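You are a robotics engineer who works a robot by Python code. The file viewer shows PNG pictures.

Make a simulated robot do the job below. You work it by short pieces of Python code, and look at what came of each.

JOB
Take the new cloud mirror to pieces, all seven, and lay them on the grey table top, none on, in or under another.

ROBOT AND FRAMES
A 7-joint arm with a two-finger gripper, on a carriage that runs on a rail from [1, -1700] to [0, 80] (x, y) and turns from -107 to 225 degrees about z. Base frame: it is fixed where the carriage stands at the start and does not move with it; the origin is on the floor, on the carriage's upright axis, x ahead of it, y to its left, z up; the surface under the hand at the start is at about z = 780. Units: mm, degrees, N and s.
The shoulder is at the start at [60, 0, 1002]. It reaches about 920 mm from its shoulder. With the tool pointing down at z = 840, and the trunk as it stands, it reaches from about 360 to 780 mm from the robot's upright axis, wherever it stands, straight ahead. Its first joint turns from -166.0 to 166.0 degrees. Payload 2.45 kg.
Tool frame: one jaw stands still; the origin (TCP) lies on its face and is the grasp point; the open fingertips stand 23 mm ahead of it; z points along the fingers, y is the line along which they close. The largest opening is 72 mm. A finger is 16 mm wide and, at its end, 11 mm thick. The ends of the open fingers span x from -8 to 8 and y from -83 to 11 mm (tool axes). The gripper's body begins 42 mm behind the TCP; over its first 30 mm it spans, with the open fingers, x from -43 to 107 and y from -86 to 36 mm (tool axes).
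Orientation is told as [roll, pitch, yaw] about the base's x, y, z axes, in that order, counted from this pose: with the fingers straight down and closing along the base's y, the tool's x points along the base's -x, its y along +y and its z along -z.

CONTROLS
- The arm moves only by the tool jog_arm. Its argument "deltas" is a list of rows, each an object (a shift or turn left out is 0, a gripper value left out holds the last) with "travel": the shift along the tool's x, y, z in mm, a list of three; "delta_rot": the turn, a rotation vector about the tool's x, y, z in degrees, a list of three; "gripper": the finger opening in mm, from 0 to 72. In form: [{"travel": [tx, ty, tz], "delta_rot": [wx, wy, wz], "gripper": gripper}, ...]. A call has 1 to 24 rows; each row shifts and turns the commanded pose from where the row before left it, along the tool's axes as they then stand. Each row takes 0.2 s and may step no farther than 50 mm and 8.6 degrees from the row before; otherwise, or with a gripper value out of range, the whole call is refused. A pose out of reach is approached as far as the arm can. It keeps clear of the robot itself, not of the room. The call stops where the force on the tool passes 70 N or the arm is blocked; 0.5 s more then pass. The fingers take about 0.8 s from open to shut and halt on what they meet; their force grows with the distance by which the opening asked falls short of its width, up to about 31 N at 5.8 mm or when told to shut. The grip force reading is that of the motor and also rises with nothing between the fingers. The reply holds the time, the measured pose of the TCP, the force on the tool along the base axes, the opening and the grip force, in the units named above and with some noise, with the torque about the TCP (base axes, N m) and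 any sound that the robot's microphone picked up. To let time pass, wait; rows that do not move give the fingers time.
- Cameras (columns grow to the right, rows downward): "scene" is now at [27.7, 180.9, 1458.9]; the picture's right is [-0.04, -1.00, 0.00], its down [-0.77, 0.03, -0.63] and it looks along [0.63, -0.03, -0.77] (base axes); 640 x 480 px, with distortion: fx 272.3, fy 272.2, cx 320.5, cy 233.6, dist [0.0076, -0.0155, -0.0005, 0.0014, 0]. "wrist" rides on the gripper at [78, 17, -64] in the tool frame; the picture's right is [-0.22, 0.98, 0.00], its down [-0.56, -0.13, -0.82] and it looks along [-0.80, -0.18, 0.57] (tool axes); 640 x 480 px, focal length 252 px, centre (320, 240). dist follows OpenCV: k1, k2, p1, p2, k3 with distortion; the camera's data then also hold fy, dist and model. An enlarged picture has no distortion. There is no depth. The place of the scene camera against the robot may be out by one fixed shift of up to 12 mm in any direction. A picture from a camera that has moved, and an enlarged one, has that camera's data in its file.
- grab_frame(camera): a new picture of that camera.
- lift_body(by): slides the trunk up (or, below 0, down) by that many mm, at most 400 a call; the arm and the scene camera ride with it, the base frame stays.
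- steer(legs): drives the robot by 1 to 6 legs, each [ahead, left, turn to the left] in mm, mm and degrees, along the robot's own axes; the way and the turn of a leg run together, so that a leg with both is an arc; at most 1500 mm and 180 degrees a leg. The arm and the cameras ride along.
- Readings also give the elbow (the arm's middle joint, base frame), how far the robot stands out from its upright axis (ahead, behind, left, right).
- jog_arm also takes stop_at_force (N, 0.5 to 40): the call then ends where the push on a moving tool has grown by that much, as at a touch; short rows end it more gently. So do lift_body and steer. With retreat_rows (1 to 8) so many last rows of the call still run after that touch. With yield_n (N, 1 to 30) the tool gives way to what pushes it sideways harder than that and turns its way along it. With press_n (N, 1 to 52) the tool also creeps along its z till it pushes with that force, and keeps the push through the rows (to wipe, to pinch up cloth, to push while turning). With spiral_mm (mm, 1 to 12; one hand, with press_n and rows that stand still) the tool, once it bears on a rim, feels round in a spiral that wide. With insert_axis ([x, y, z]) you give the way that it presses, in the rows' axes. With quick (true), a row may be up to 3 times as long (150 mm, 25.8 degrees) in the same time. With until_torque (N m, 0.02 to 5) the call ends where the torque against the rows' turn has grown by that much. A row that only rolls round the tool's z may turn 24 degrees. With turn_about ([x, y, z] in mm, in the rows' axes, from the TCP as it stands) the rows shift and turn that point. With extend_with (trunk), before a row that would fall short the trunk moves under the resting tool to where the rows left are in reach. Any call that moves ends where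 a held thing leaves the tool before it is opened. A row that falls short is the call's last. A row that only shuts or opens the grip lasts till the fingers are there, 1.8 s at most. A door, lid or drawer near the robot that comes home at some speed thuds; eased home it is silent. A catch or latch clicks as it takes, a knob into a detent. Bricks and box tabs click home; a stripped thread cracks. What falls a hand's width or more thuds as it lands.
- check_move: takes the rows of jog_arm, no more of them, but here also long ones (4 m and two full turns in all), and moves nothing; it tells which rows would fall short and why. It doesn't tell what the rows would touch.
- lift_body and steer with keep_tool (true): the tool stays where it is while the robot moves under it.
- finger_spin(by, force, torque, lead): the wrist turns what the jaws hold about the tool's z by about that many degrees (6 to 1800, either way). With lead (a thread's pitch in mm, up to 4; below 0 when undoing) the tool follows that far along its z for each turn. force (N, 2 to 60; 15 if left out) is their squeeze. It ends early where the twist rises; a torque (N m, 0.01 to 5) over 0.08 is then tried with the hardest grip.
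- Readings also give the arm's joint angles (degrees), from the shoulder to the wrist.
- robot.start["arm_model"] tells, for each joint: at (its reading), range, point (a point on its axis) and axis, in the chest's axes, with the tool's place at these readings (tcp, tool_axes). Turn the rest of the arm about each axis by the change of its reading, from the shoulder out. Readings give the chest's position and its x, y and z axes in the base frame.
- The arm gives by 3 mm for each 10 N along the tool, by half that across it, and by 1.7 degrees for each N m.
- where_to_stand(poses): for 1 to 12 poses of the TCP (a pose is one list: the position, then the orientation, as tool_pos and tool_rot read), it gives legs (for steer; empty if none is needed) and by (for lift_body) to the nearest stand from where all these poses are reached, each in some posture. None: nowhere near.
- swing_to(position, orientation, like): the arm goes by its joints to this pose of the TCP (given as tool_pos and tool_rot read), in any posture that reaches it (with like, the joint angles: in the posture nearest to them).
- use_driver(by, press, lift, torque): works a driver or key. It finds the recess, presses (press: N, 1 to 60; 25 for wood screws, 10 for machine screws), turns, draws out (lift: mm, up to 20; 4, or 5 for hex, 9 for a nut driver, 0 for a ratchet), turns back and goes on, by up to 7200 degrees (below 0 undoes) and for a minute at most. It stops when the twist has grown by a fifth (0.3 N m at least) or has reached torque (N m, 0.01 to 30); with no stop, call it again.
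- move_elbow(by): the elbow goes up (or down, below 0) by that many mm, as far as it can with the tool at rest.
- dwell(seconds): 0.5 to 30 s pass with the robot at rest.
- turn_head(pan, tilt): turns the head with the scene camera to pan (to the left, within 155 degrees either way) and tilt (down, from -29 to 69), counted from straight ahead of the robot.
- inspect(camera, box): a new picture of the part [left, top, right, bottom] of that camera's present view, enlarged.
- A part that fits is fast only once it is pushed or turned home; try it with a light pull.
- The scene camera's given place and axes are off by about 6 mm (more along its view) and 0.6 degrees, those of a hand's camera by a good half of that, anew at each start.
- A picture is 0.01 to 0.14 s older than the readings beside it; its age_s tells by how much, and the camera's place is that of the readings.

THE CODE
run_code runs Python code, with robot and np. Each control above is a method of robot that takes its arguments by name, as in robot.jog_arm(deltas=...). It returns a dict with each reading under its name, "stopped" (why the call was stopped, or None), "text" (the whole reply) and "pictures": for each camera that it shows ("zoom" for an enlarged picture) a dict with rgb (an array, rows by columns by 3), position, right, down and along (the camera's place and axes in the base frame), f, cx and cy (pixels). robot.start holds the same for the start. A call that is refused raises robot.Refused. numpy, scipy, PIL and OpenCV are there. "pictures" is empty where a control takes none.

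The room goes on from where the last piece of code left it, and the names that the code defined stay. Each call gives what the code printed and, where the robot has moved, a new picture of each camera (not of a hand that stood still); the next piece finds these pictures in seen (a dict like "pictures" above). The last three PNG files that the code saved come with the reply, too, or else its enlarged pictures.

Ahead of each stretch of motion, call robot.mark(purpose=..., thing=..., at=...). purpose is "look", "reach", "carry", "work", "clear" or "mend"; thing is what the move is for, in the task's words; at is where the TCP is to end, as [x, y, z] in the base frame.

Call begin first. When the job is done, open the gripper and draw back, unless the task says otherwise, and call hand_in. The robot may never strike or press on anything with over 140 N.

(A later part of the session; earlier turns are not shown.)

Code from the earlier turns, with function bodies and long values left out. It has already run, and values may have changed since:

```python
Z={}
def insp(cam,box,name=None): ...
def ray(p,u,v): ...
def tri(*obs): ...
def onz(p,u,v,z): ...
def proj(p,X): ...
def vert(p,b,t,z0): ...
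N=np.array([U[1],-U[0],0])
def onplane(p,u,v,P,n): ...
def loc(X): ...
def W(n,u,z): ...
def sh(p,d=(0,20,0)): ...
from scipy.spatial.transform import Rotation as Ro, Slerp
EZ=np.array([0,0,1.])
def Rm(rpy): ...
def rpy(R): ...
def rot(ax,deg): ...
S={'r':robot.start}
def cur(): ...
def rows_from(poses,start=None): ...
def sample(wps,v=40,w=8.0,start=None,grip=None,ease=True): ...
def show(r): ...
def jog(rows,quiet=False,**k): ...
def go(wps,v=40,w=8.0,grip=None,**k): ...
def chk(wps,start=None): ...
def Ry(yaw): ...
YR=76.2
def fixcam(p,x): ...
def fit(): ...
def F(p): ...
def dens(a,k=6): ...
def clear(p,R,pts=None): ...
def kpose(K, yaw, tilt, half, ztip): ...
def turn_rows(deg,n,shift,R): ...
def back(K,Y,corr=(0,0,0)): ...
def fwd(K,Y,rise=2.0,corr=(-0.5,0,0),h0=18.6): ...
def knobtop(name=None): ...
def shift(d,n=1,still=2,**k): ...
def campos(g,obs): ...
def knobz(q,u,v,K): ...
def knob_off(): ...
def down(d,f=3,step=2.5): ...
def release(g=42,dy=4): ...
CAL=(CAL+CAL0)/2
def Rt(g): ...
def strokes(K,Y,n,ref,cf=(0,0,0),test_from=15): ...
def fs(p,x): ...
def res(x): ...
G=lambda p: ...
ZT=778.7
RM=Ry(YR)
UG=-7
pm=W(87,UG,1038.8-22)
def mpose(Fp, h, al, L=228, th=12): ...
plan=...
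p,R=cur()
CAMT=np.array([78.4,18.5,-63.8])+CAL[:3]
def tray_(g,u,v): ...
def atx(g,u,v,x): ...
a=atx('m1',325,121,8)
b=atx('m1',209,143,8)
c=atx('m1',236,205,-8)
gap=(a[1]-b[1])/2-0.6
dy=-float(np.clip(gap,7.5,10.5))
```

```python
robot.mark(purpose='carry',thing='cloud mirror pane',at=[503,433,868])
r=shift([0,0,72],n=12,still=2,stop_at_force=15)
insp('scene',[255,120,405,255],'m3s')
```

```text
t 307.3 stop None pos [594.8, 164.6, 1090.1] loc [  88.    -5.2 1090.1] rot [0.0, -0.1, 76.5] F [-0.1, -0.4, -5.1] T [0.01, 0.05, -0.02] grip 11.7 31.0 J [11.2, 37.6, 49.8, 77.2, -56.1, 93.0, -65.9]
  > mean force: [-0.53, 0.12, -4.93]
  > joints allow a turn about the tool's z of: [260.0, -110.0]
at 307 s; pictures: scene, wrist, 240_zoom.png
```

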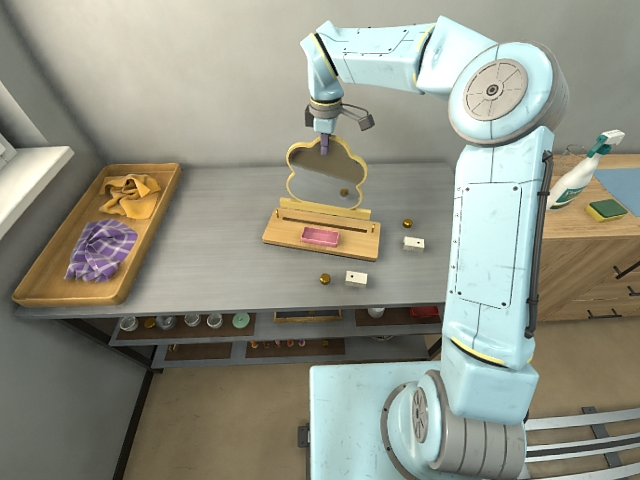

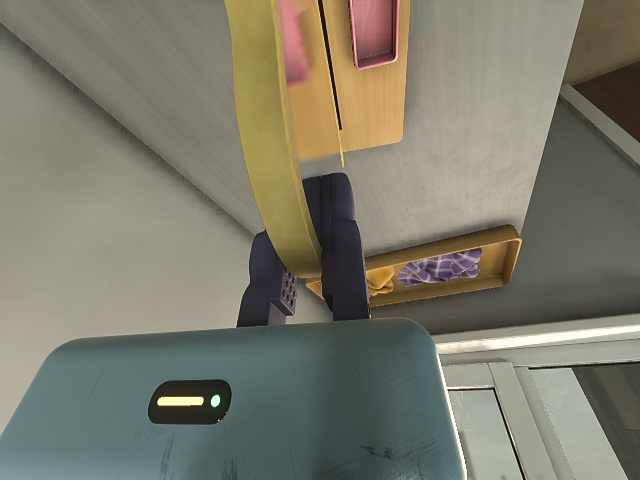

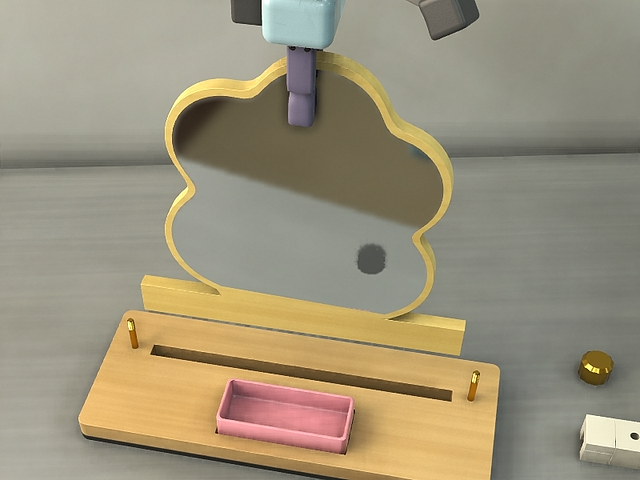

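```python
p,R=cur()
for q in ((141,308),(461,354),(142,283),(464,331),(325,65),(302,125)):
    X=onplane(G('m3s'),*q,p,R[:,1]);print(q,loc(X),R.T@(X-p))
```

```text
(141, 308) [ 87.2 134.6 857.8] [-139.45    0.05  232.54]
(461, 354) [  88.7 -141.2  859.3] [136.35  -0.04 230.56]
(142, 283) [ 87.3 130.  888.2] [-134.89   -0.03  202.14]
(464, 331) [  88.6 -140.   886.4] [135.09   0.05 203.46]
(325, 65) [  88.   -20.  1108.4] [ 14.79   0.04 -18.33]
(302, 125) [  88.    -5.4 1061.3] [ 0.24 -0.05 28.8 ]
at 307 s; pictures: none, as the robot has not moved
```

```python
LM=231
p,R=cur();F0=p+R@[0,-12,LM];print(F0)
n=22;t=np.arange(1,n+1)/n;s_=0.5-0.5*np.cos(np.pi*t);s_=0.6*s_+0.4*t
F1=np.array([540,634,ZT+26]);ps=[]
for a in s_:
    Fp=F0+(F1-F0)*a;k=np.clip((a-0.62)/0.38,0,1);Fp[2]=F0[2]+6*min(a/0.2,1)+(F1[2]-F0[2]-6)*k*k
    ps.append(mpose(Fp,166.5+(80-166.5)*a,90-50*a,LM))
rows=rows_from(ps);print(max(np.linalg.norm(r['travel']) for r in rows),max(np.linalg.norm(r['delta_rot']) for r in rows))
for q in ps[10::2]: print([loc(q[0]+q[1]@[x,-12,LM]).tolist() for x in (-137,137)])
c=robot.check_move(deltas=rows);print(c['text'])
```

```text
[606.56 162.19 859.1 ]
23.346457056907788 6.081685573772869
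[[104.8, 316.7, 865.1], [-81.9, 116.1, 865.1]]
[[100.0, 351.5, 865.1], [-120.0, 188.2, 865.1]]
[[92.2, 381.9, 859.6], [-152.6, 258.7, 859.6]]
[[82.2, 407.3, 845.6], [-178.4, 322.6, 845.6]]
[[71.9, 427.3, 827.9], [-197.2, 375.7, 827.9]]
[[63.0, 441.6, 811.3], [-209.7, 414.7, 811.3]]
every row is in reach
at 307 s; pictures: scene, wrist
```

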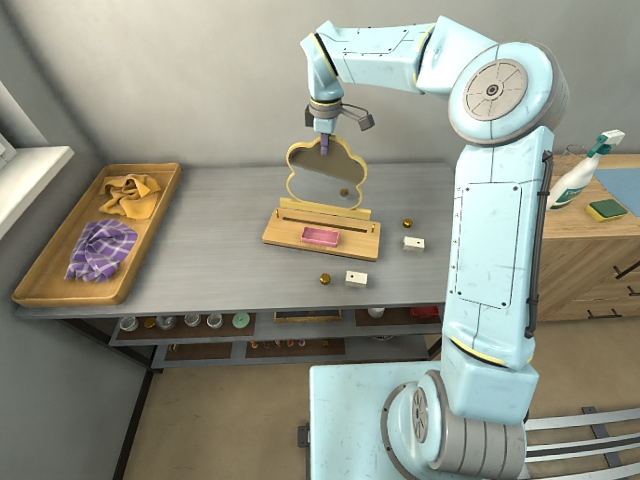

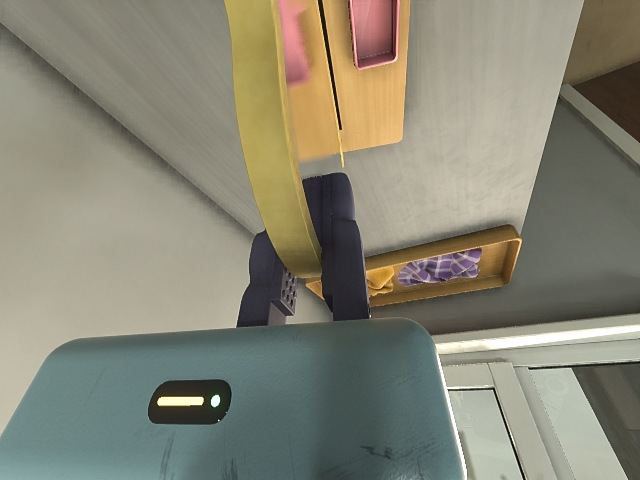

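```python
r=jog(rows+[{},{}]);p,R=cur();print(p+R@[0,-12,LM])
insp('wrist',[200,130,440,310],'m4');insp('scene',[110,170,310,320],'m4s')
```

```text
t 312.6 stop None pos [507.6, 465.0, 961.6] loc [-68.3 265.7 961.6] rot [49.6, -0.1, -10.0] F [-0.7, 0.4, -5.2] T [-0.41, 0.04, 0.04] grip 11.7 31.2 J [-7.0, 49.3, 48.9, 97.5, -4.0, 8.3, 41.4]
  > mean force: [-0.02, -0.1, -5.62]
  > joints allow a turn about the tool's z of: [200.0, -270.0]
[537.07 630.54 802.75]
at 313 s; pictures: scene, wrist, 245_zoom.png, 246_zoom.png
```

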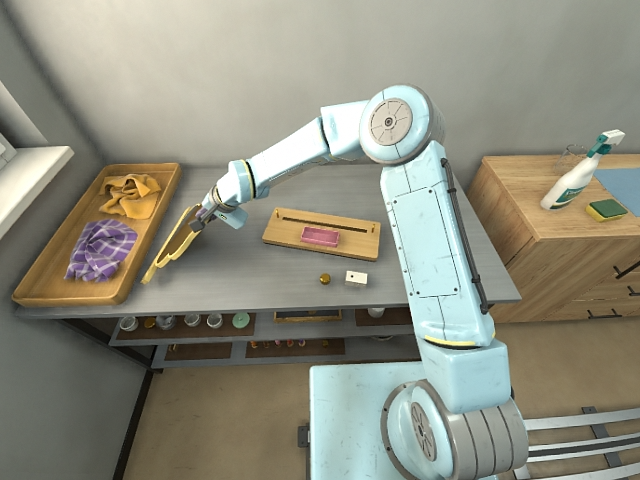

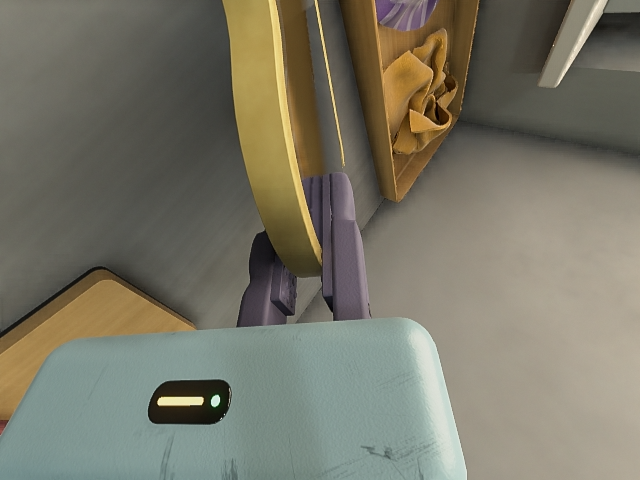

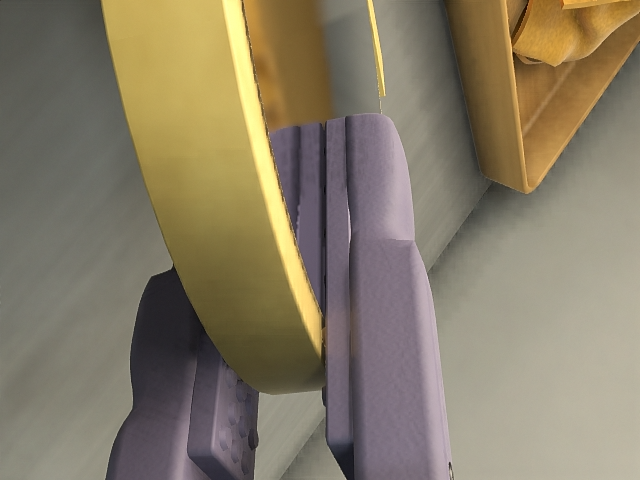

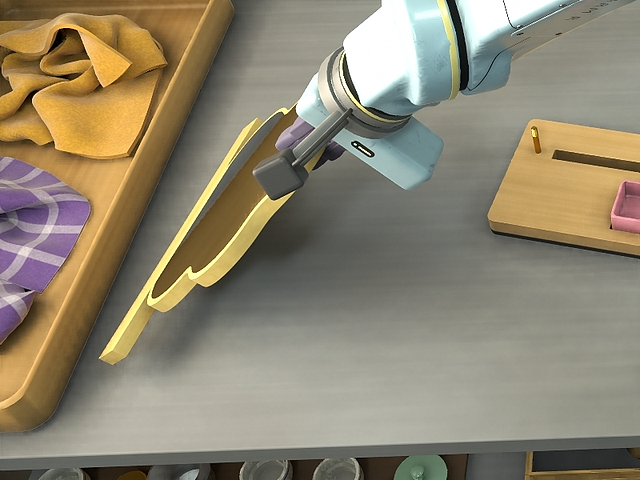

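```python
AM=robot.start['arm_model'];CH=np.array(S['r']['chest position'])
def fk(q):
    Rr=np.eye(3);t=np.zeros(3);ax=[];pt=[]
    for i in range(7):
        a=np.array(AM['axis'][i]);P_=np.array(AM['point'][i]);ax.append(Rr@a);pt.append(Rr@P_+t+CH)
        Ri=rot(a,q[i]-AM['at'][i]);t=t+Rr@(P_-Ri@P_);Rr=Rr@Ri
    return Rr@AM['tcp']+t+CH,Rr@np.array(AM['tool_axes']).T,np.array(ax),np.array(pt)
def ik(q,p,R):
    q=np.array(q,float)
    for _ in range(60):
        p_,R_,ax,pt=fk(q);J=np.r_[np.cross(ax,p_-pt).T/1000,ax.T];e=np.r_[(p-p_)/1000,Ro.from_matrix(R@R_.T).as_rotvec()]
        q+=0.3*np.degrees(J.T@np.linalg.solve(J@J.T+1e-6*np.eye(6),e))
    return q,np.linalg.svd(J)[1][-1],pt[3]
q=np.array(S['r']['joint angles']);a=fk(q);print(a[0],a[2][4],a[2][5],a[2][6],a[3][3],S['r']['elbow'])
Fp=np.array([538,632,ZT])
for al in (35,30,25,20):
    P_,R_=mpose(Fp+[0,0,(al-20)],80,al,LM);q,sv,el=ik(q,P_,R_);print(al,q.round(0),round(sv,3),el.round(0))
tip=P_+R_@[0,-83,23];print(tip)
H=np.array([np.cos(np.radians(80)),np.sin(np.radians(80)),0])
for i,be in enumerate((25,30,35,40,45,50,55)):
    R_=mpose(Fp,80,be)[1];q,sv,el=ik(q,tip-H*6*(i+1)-R_@[0,-83,23],R_);print(be,q.round(0),round(sv,3),el.round(0))
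```

```text
[508.78 465.31 963.73] [ 0.23  0.78 -0.58] [-0.42  0.89  0.17] [ 0.13  0.75 -0.65] [ 378.83   68.7  1247.24] [376.6, 68.5, 1245.0]
35 [ -1.  56.  55. 102.  -5.  -2.  40.] 0.179 [ 407.   39. 1213.]
30 [  3.  62.  59. 106.  -7.  -9.  38.] 0.18 [ 429.   12. 1175.]
25 [  7.  69.  63. 108. -10. -14.  37.] 0.175 [ 447.  -14. 1130.]
20 [ 10.  77.  65. 110. -15. -18.  35.] 0.168 [ 460.  -38. 1077.]
[499.84 415.6  783.12]
25 [  8.  72.  62. 109. -12. -16.  36.] 0.173 [ 453.  -20. 1109.]
30 [  5.  67.  58. 108.  -9. -13.  37.] 0.177 [ 445.    0. 1138.]
35 [  2.  63.  54. 107.  -6.  -9.  37.] 0.18 [ 434.   21. 1164.]
40 [ -2.  60.  49. 105.  -5.  -5.  38.] 0.181 [ 422.   44. 1185.]
45 [ -6.  57.  44. 103.  -3.  -1.  39.] 0.181 [ 409.   67. 1202.]
50 [-11.  54.  39. 102.  -3.   4.  39.] 0.18 [ 396.   90. 1215.]
55 [-16.  52.  33.  99.  -3.   9.  40.] 0.177 [ 383.  113. 1224.]
at 313 s; pictures: none, as the robot has not moved
```

```python
p,R=cur();F0=p+R@[0,-12,LM];F1=np.array([538,634,ZT+7])
ps=[mpose(F0+(F1-F0)*a,80,40.4-20.4*a,LM) for a in (0.07,0.2,0.37,0.55,0.73,0.88,0.97,1)]
r=jog(rows_from(ps)+[{},{}]);p,R=cur();print(p+R@[0,-12,LM])
if r['mean force'][2]<-4:
    r=down(13,f=2.5,step=1.8);p,R=cur();print(p+R@[0,-12,LM],p+R@[0,-83,23])
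insp('scene',[110,170,310,320],'m5s')
```

```text
t 314.9 stop None pos [503.0, 425.9, 877.5] loc [-63.5 226.7 877.5] rot [70.4, 0.3, -10.1] F [-0.9, 0.4, -4.7] T [-0.56, 0.1, 0.01] grip 11.7 30.9 J [10.2, 76.8, 66.3, 109.0, -13.9, -17.3, 34.3]
  > mean force: [-0.23, -0.24, -4.71]
  > joints allow a turn about the tool's z of: [240.0, -360.0]
[540.   636.26 788.71]
t 317.3 stop stopped in row 8: the force on the tool changed by as much as was asked; the commanded pose now lies on the row's line, as far along as the tool got pos [501.3, 426.3, 865.2] loc [-65.2 226.6 865.2] rot [71.3, 0.1, -9.9] F [-0.5, -0.5, -2.3] T [-0.06, -0.03, 0.0] grip 11.7 31.3 J [10.5, 79.0, 66.4, 108.8, -15.3, -18.0, 33.5]
  > joints allow a turn about the tool's z of: [240.0, -360.0]
  > stopped in row 8: the force on the tool changed by as much as was asked; the commanded pose now lies on the row's line, as far along as the tool got
[538.11 638.08 779.77] [500.32 421.57 779.21]
at 317 s; pictures: scene, wrist, 250_zoom.png
```

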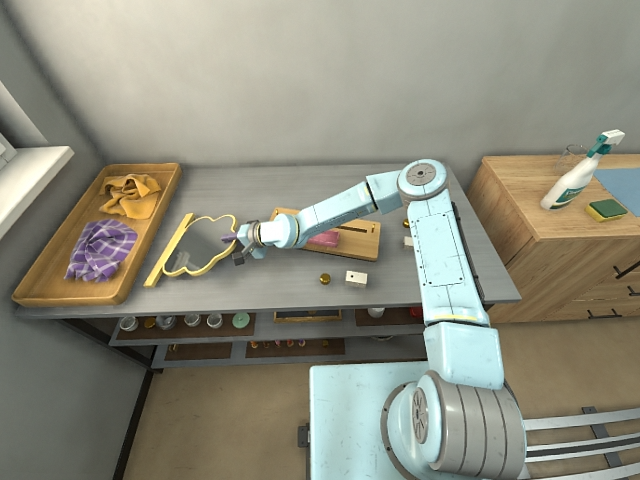

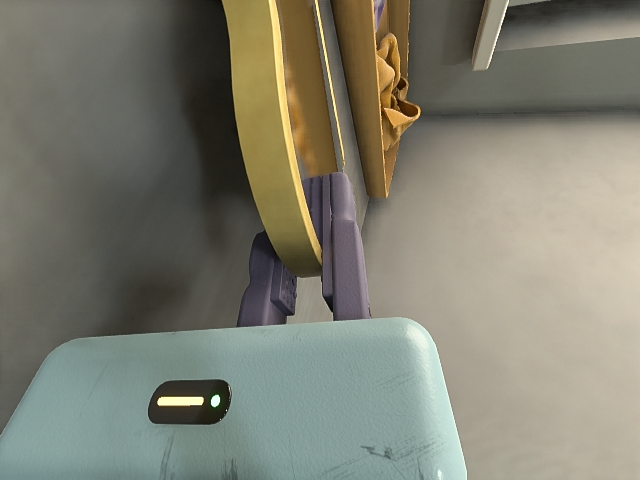

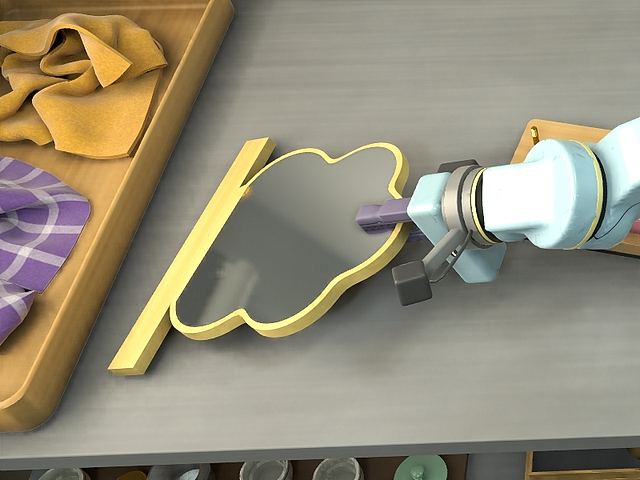

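```python
p,R=cur();gs=[15,19,23,27,31,35,39,43,47,51,55,59,63,66,69,72]
r=jog([{'gripper':g,'travel':(R.T@np.array([0,0,2.5/len(gs)])).tolist()} for g in gs]+[{},{}])
p,R=cur();print(p+R@[0,-83,23])
insp('wrist',[60,150,380,370],'m6');insp('scene',[190,195,290,270],'m6s')
```

```text
t 321.0 stop None pos [502.4, 426.2, 866.4] loc [-64.1 226.8 866.4] rot [70.4, -0.1, -9.8] F [0.2, -0.6, -2.2] T [0.02, 0.0, -0.01] grip 72.2 0.0 J [10.3, 78.0, 66.0, 108.9, -14.6, -17.7, 33.6]
  > mean force: [-0.07, -0.51, -2.03]
  > joints allow a turn about the tool's z of: [240.0, -360.0]
[501.5  420.09 780.49]
at 321 s; pictures: scene, wrist, 253_zoom.png, 254_zoom.png
```

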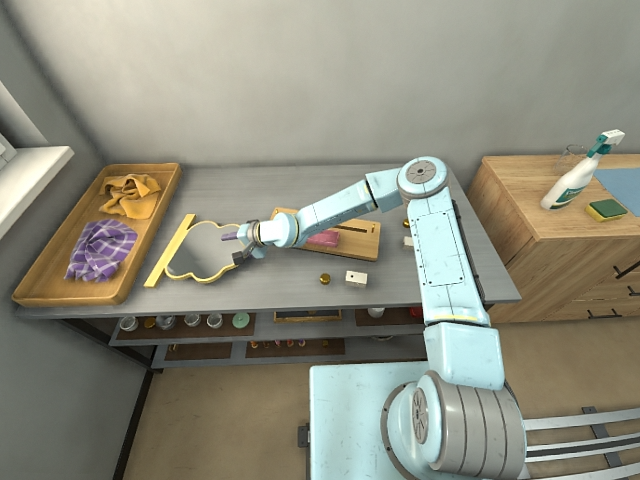

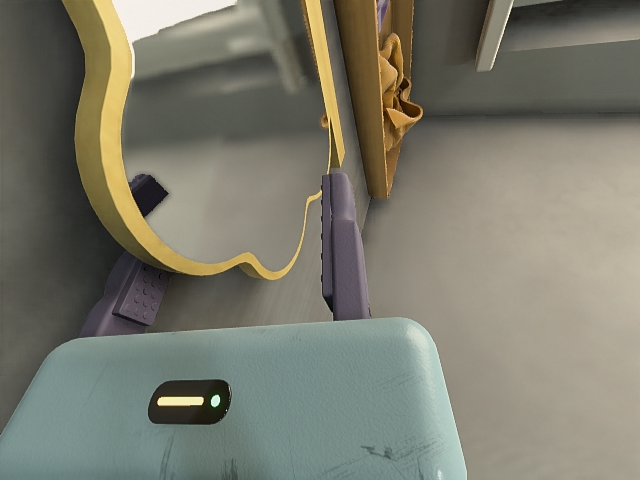

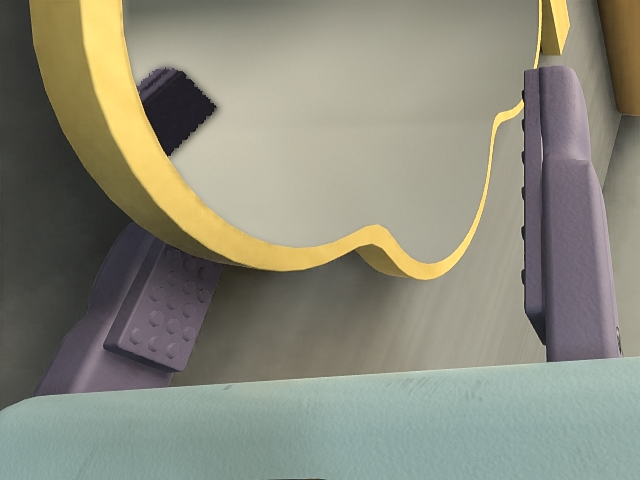

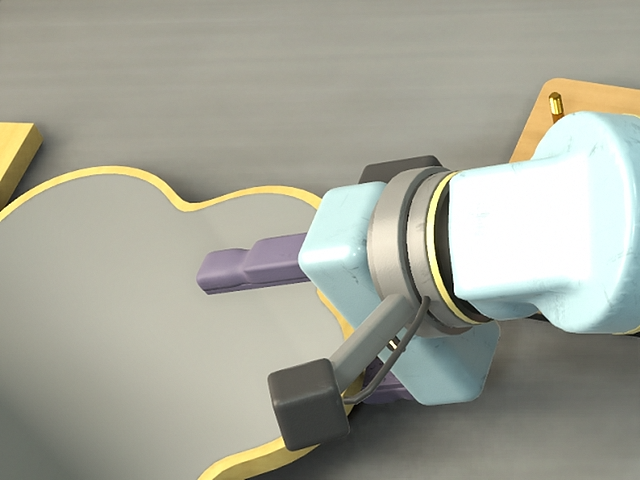

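```python
print(atx('m6',166,245,8))
TIP=np.array([0,-81.5,21.5])
p,R=cur();t0=p+R@TIP;print(t0)
robot.mark(purpose='clear',thing='cloud mirror pane',at=[505,415,850])
ps=[]
for d,be in ((2,20.5),(5,22),(8.5,24.5),(12,27.5),(15,31),(18,35),(21,39),(23,43)):
    R_=mpose(Fp,80,be)[1];ps.append((t0-H*d-R_@TIP,R_))
r=jog(rows_from(ps)+[{},{}],stop_at_force=8);p,R=cur();print(p+R@TIP)
insp('wrist',[60,150,380,370],'m7');insp('scene',[110,170,310,320],'m7s')
```

```text
[  8.   -73.99 -10.82]
[501.34 419.19 782.41]
t 323.2 stop None pos [502.2, 435.8, 859.3] loc [-66.6 236.1 859.3] rot [46.8, 0.1, -9.8] F [-0.4, -1.5, -2.0] T [0.01, -0.05, -0.01] grip 72.2 0.1 J [-6.1, 58.0, 45.6, 102.6, -2.1, -1.7, 36.9]
  > mean force: [-0.04, -1.01, -2.3]
  > joints allow a turn about the tool's z of: [220.0, -360.0]
[495.24 396.29 785.17]
at 323 s; pictures: scene, wrist, 257_zoom.png, 258_zoom.png
```

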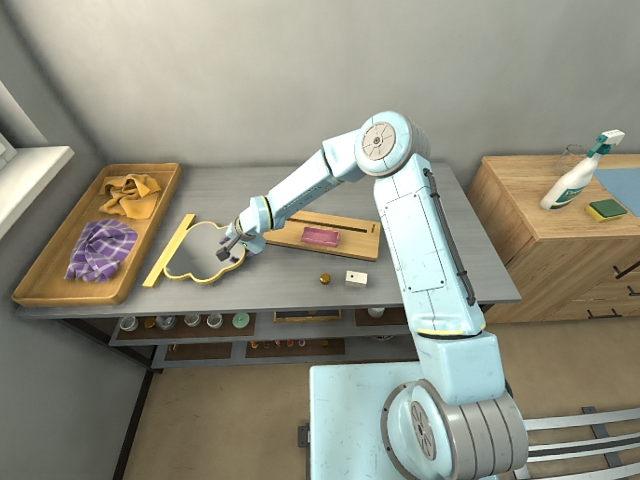

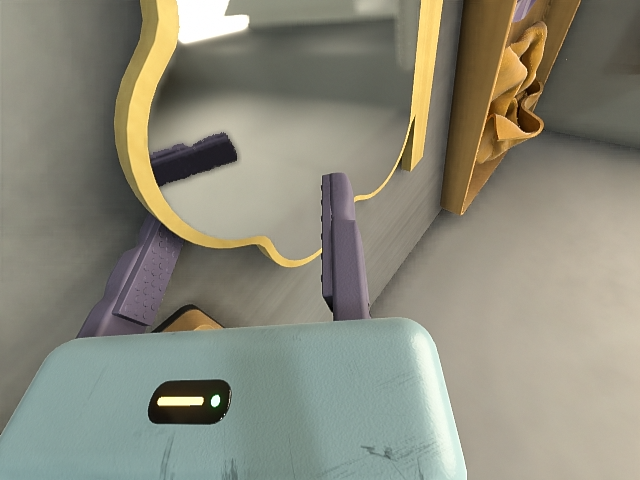

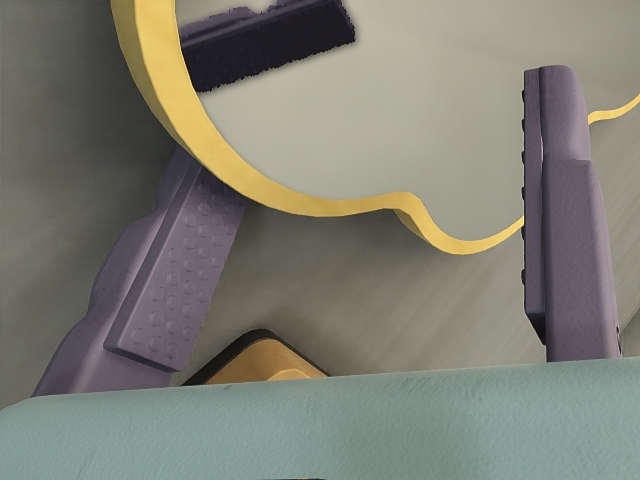

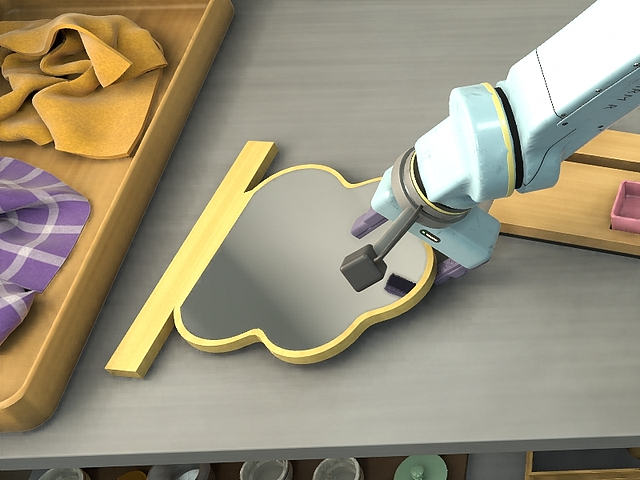

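```python
p,R=cur();t0=p+R@TIP;ps=[]
for d,dz,be in ((1,1,46),(2,2,50),(3.5,3,54),(5,3.3,57),(7,3.3,59.5),(9,3.3,61),(11,3.3,62),(13,3.3,62),(15,3.3,62),(18,3.3,62),(22,3,62)):
    R_=mpose(Fp,80,be)[1];ps.append((t0-H*d-EZ*dz-R_@TIP,R_))
r=jog(rows_from(ps)+[{},{}],stop_at_force=8);p,R=cur();print(p+R@TIP)
insp('wrist',[60,150,380,370],'m8');insp('scene',[110,170,310,320],'m8s')
```

```text
t 326.0 stop None pos [503.5, 435.2, 839.8] loc [-65.2 235.8 839.8] rot [28.2, 0.2, -10.5] F [0.6, 2.2, 4.1] T [-0.1, 0.03, -0.05] grip 70.7 0.1 J [-23.6, 51.6, 24.2, 94.7, -2.6, 17.8, 40.0]
  > mean force: [0.09, 1.73, 3.93]
  > joints allow a turn about the tool's z of: [200.0, -260.0]
[492.06 374.6  782.34]
at 326 s; pictures: scene, wrist, 261_zoom.png, 262_zoom.png
```

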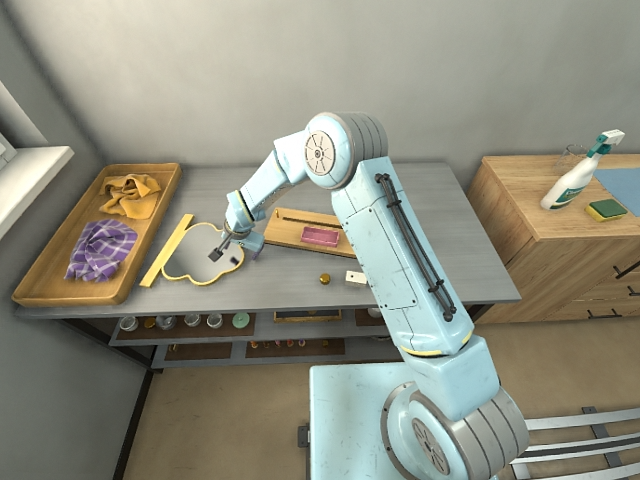

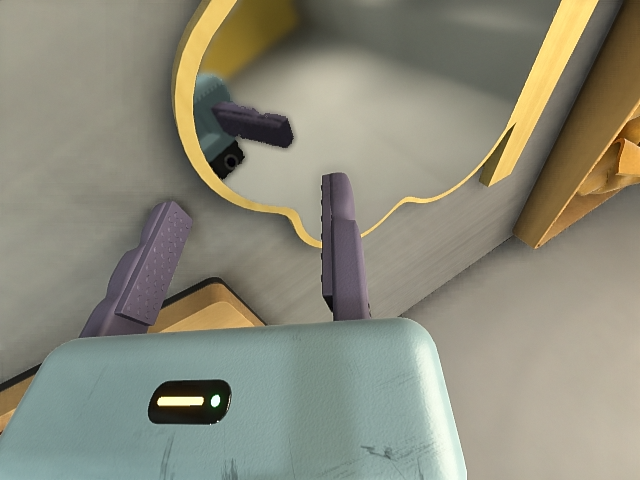

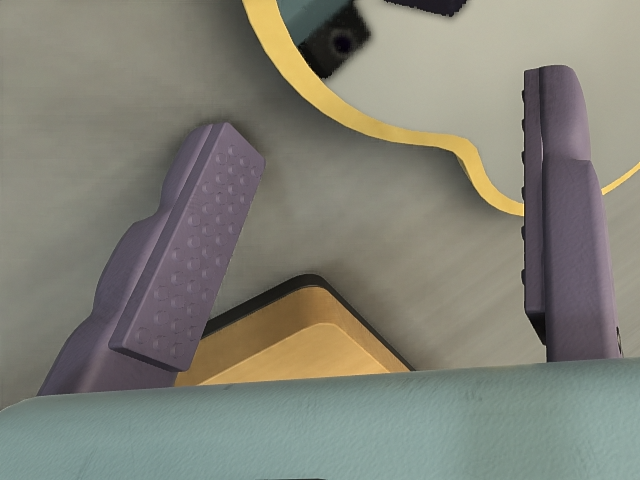

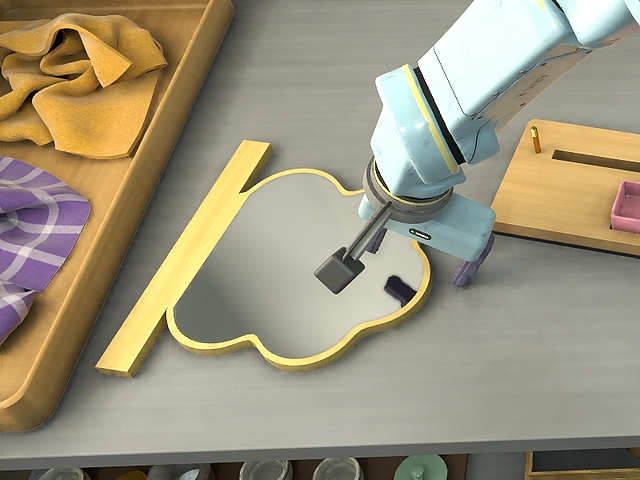

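```python
P_=onz(F('wT'),300,99,800.4);t=onplane(F('wT'),300,143,P_,N);print(loc(P_),loc(t),[loc(onz(F('wT'),*q,t[2])).tolist() for q in ((73,150),(549,165),(300,334))])
pt_=W(3.7,-3.5,829)
p,R=cur()
robot.mark(purpose='reach',thing='pink tray of the cloud mirror',at=pt_.tolist())
wps=[(p+[0,-8,45],R,25),(W(-25,110,905),Ry(35)),(pt_+[0,0,48],RM),(pt_,RM,16)]
for a in sample(wps)[:8]: print(loc(a[0]+a[1]@TIP))
r=go(wps,grip=62)
insp('wrist',[120,60,440,300],'t1');insp('scene',[270,180,370,255])
```

```text
[ 10.8  -6.7 800.4] [ 10.8  -6.7 821.6] [[13.7, -58.4, 821.6], [14.2, 50.7, 821.6], [57.7, -5.3, 821.6]]
[-61.3 172.2 794.4]
[-60.3 168.  818.4]
[-50.7 153.6 832. ]
[-35.9 134.3 839.7]
[-21.2 116.4 847.8]
[ -6.7  99.9 856.2]
[  7.5  84.7 864.8]
[ 21.2  70.9 873.4]
t 330.1 stop None pos [513.3, 186.7, 827.5] loc [  3.6  -3.2 827.5] rot [0.0, 0.0, 76.2] F [0.3, 0.5, -0.3] T [-0.02, 0.02, -0.02] grip 62.2 0.1 J [-3.3, 45.3, 26.5, 109.0, -44.7, 39.2, -33.8]
  > joints allow a turn about the tool's z of: [360.0, -150.0]
at 330 s; pictures: scene, wrist, 265_zoom.png, 266_zoom.png
```

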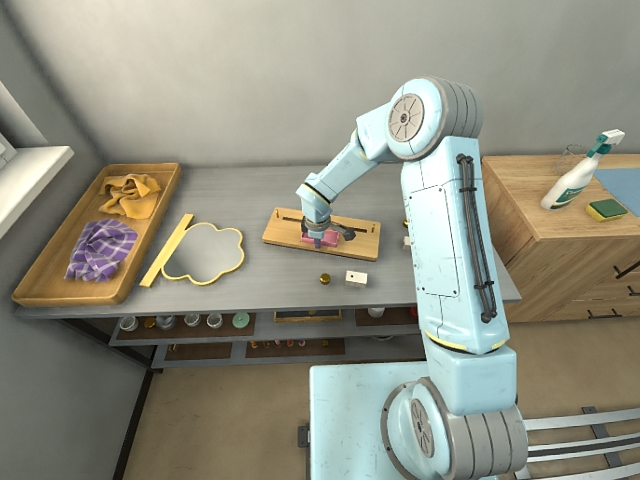

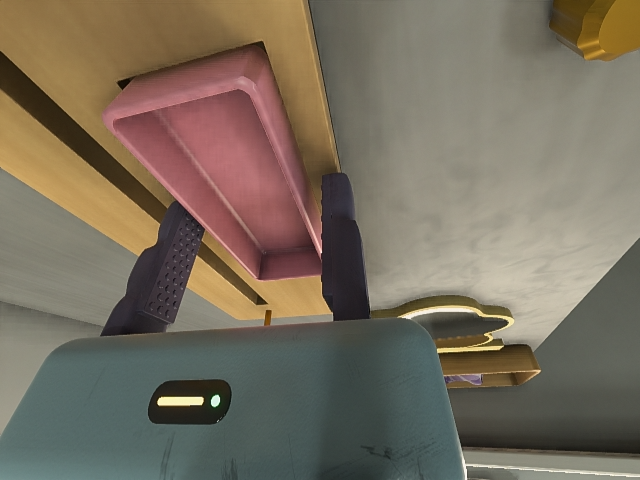

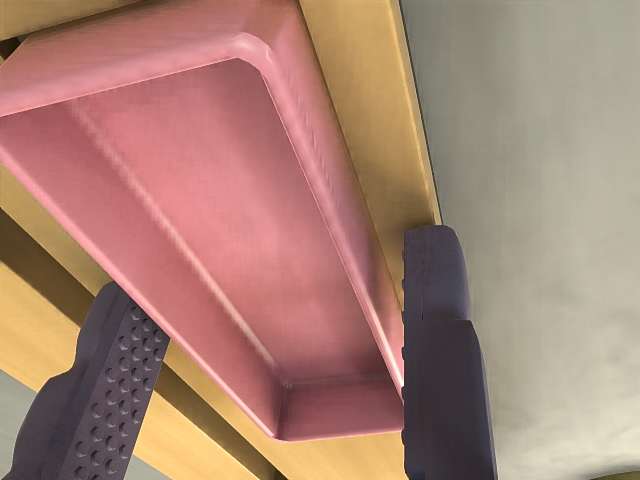

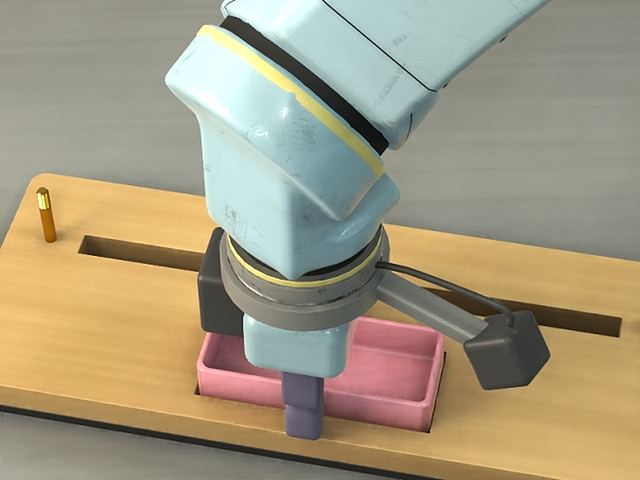

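```python
o,d=tray_('t1',362,195);e=o+d*(27.2-o[2])/d[2];print(e)
dy=float(np.clip(e[1]-0.3,-8.5,-5.5))
r=jog([{'travel':[0,dy,0],'gripper':52},{'gripper':43},{},{}]);zg=r['tool_pos'][2]
f=np.array(r['mean force'])
if 44<r['grip_width']<50 and np.linalg.norm(f)<8:
    robot.mark(purpose='carry',thing='pink tray of the cloud mirror',at=[400,290,816])
    r=shift([0.1*f[0],0.1*f[1],34],n=7,still=0,stop_at_force=7)
insp('scene',[270,180,370,255],'t2s')
```

```text
[16.22 -6.56 27.2 ]
t 331.4 stop None pos [520.3, 185.1, 827.8] loc [ 10.7  -3.1 827.8] rot [0.2, 0.0, 76.2] F [0.4, 0.6, -0.1] T [0.0, 0.03, -0.03] grip 47.0 19.0 J [-2.9, 45.7, 26.6, 108.0, -44.6, 39.9, -34.9]
  > mean force: [-0.21, 0.27, 0.17]
  > joints allow a turn about the tool's z of: [350.0, -150.0]
t 333.2 stop None pos [520.4, 185.2, 861.9] loc [ 10.8  -3.  861.9] rot [0.1, -0.1, 76.2] F [-0.5, 0.6, -1.0] T [-0.02, 0.01, 0.04] grip 47.0 18.7 J [-1.3, 42.3, 28.9, 107.5, -43.0, 44.4, -38.5]
  > joints allow a turn about the tool's z of: [360.0, -150.0]
at 333 s; pictures: scene, wrist, 270_zoom.png
```

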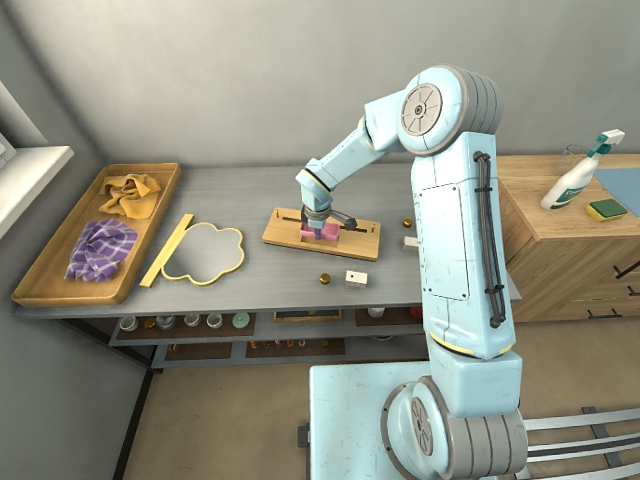

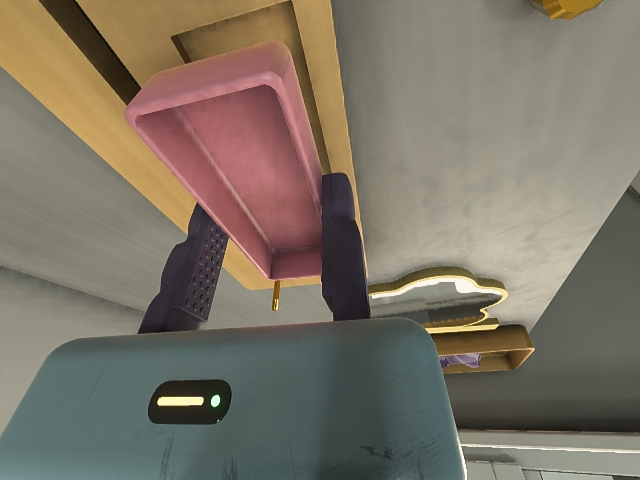

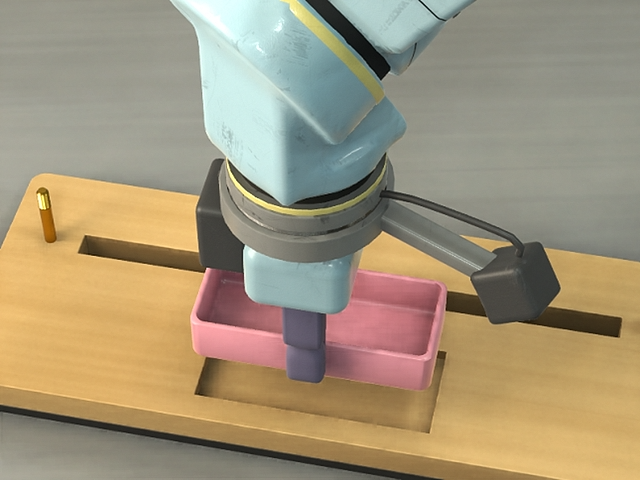

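```python
p,R=cur();b=onplane(G('t2s'),260,366,p,N);tp=onplane(G('t2s'),260,329,p,N);print(b,tp,p[2]-b[2])
zt=ZT+float(np.clip(p[2]-b[2],31,42));tgt=np.array([400,288,zt])
go([(np.array([440,258,858]),R,35),(tgt+[3,-2,26],R,25),(tgt+[0,0,7],R,16)]);r=down(15,f=3.5)
insp('wrist',[100,20,440,300])
```

```text
[525.7 206.7 829.7] [525.5 205.9 856.2] 32.19999999999993
t 335.3 stop None pos [399.7, 286.7, 816.7] loc [-130.6   66.8  816.7] rot [0.1, -0.1, 76.1] F [-0.5, 0.3, -0.7] T [0.03, 0.0, -0.04] grip 47.0 18.7 J [-22.9, 42.4, 22.7, 118.5, -43.9, 29.9, -10.3]
  > joints allow a turn about the tool's z of: [340.0, -180.0]
t 336.5 stop stopped in row 4: the force on the tool changed by as much as was asked; the commanded pose now lies on the row's line, as far along as the tool got pos [399.8, 286.7, 810.9] loc [-130.5   66.9  810.9] rot [0.1, -0.1, 76.1] F [0.2, 0.6, 0.7] T [0.03, -0.03, -0.02] grip 47.0 18.3 J [-23.2, 42.9, 22.2, 118.5, -44.1, 29.3, -9.8]
  > joints allow a turn about the tool's z of: [340.0, -180.0]
  > stopped in row 4: the force on the tool changed by as much as was asked; the commanded pose now lies on the row's line, as far along as the tool got
at 336 s; pictures: scene, wrist, 274_zoom.png
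```

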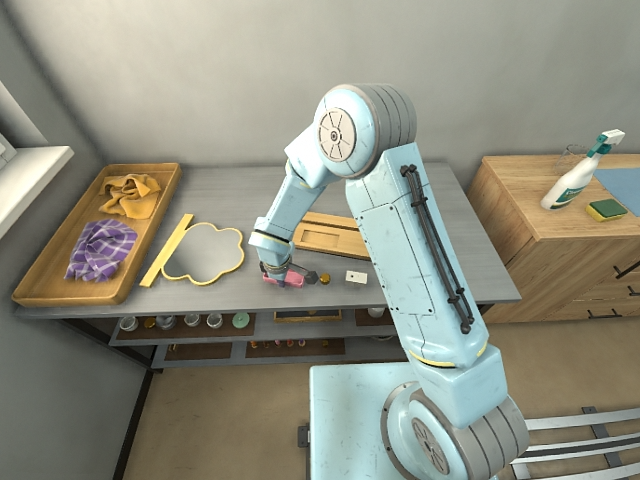

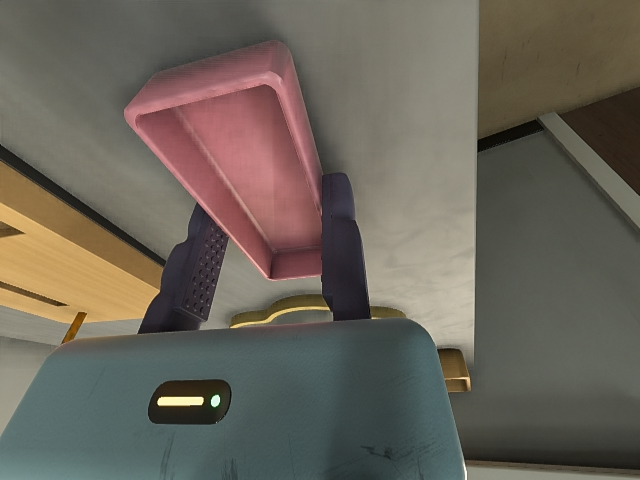

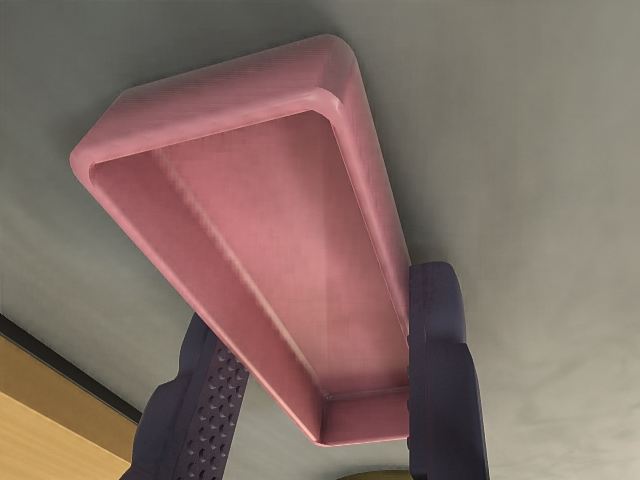

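```python
p,R=cur();end=np.array([420,200,1060.])
robot.mark(purpose='clear',thing='pink tray of the cloud mirror',at=end.tolist())
st=(p+R@[0,5,0],R)
ps=sample([(st[0]+[0,0,50],R,22),(end,R)],start=st,grip=72)
r=jog([{'gripper':60},{'travel':[0,5,0]}]+rows_from(ps,st))
insp('scene',[120,170,440,330],'fin');insp('scene',[255,195,395,300])
```

```text
t 339.4 stop None pos [419.0, 201.1, 1062.0] loc [ -91.4  -11.7 1062. ] rot [0.1, -0.2, 76.3] F [-0.3, -0.6, -0.3] T [0.01, -0.01, 0.02] grip 72.0 0.0 J [3.8, 14.3, 39.2, 111.7, -28.9, 67.4, -54.5]
  > joints allow a turn about the tool's z of: [240.0, -140.0]
at 339 s; pictures: scene, wrist, 277_zoom.png, 278_zoom.png
```

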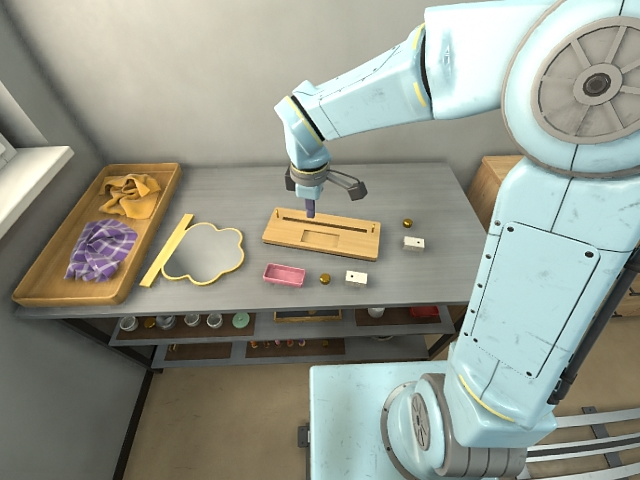

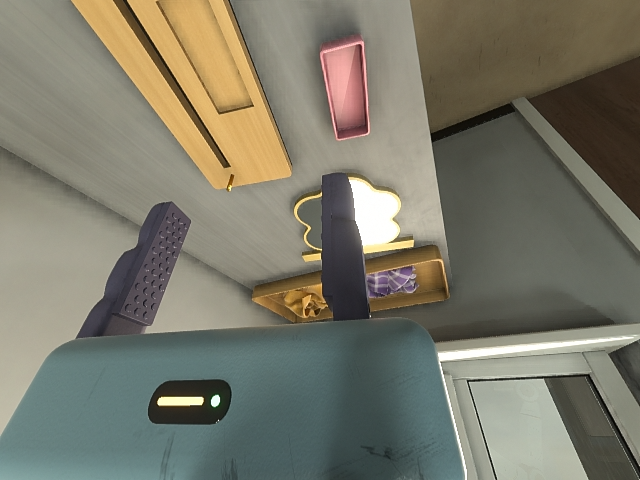

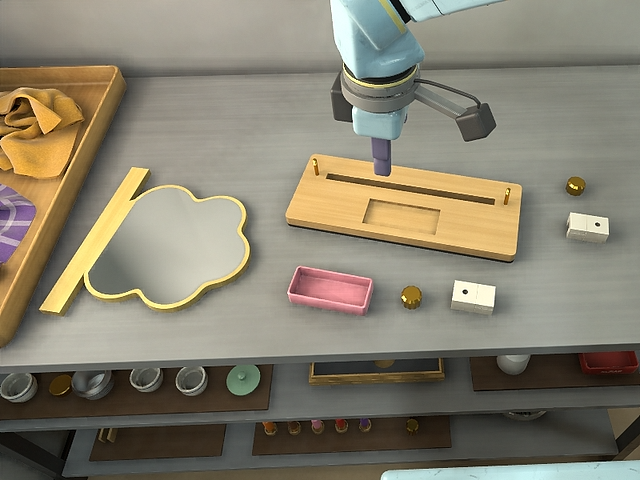

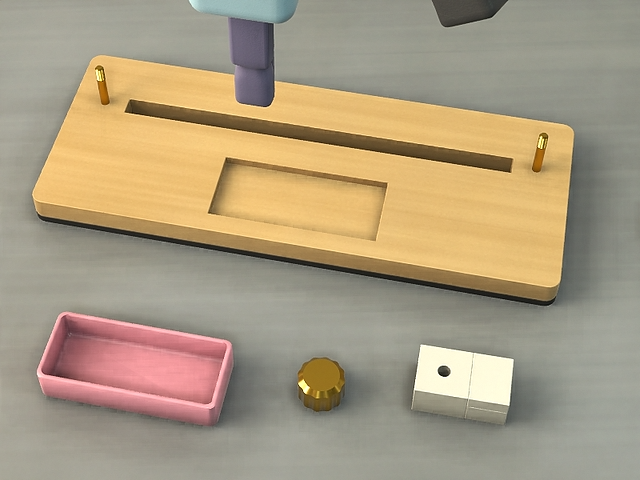

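Request:
hand_in()

```text
Handed in.
```

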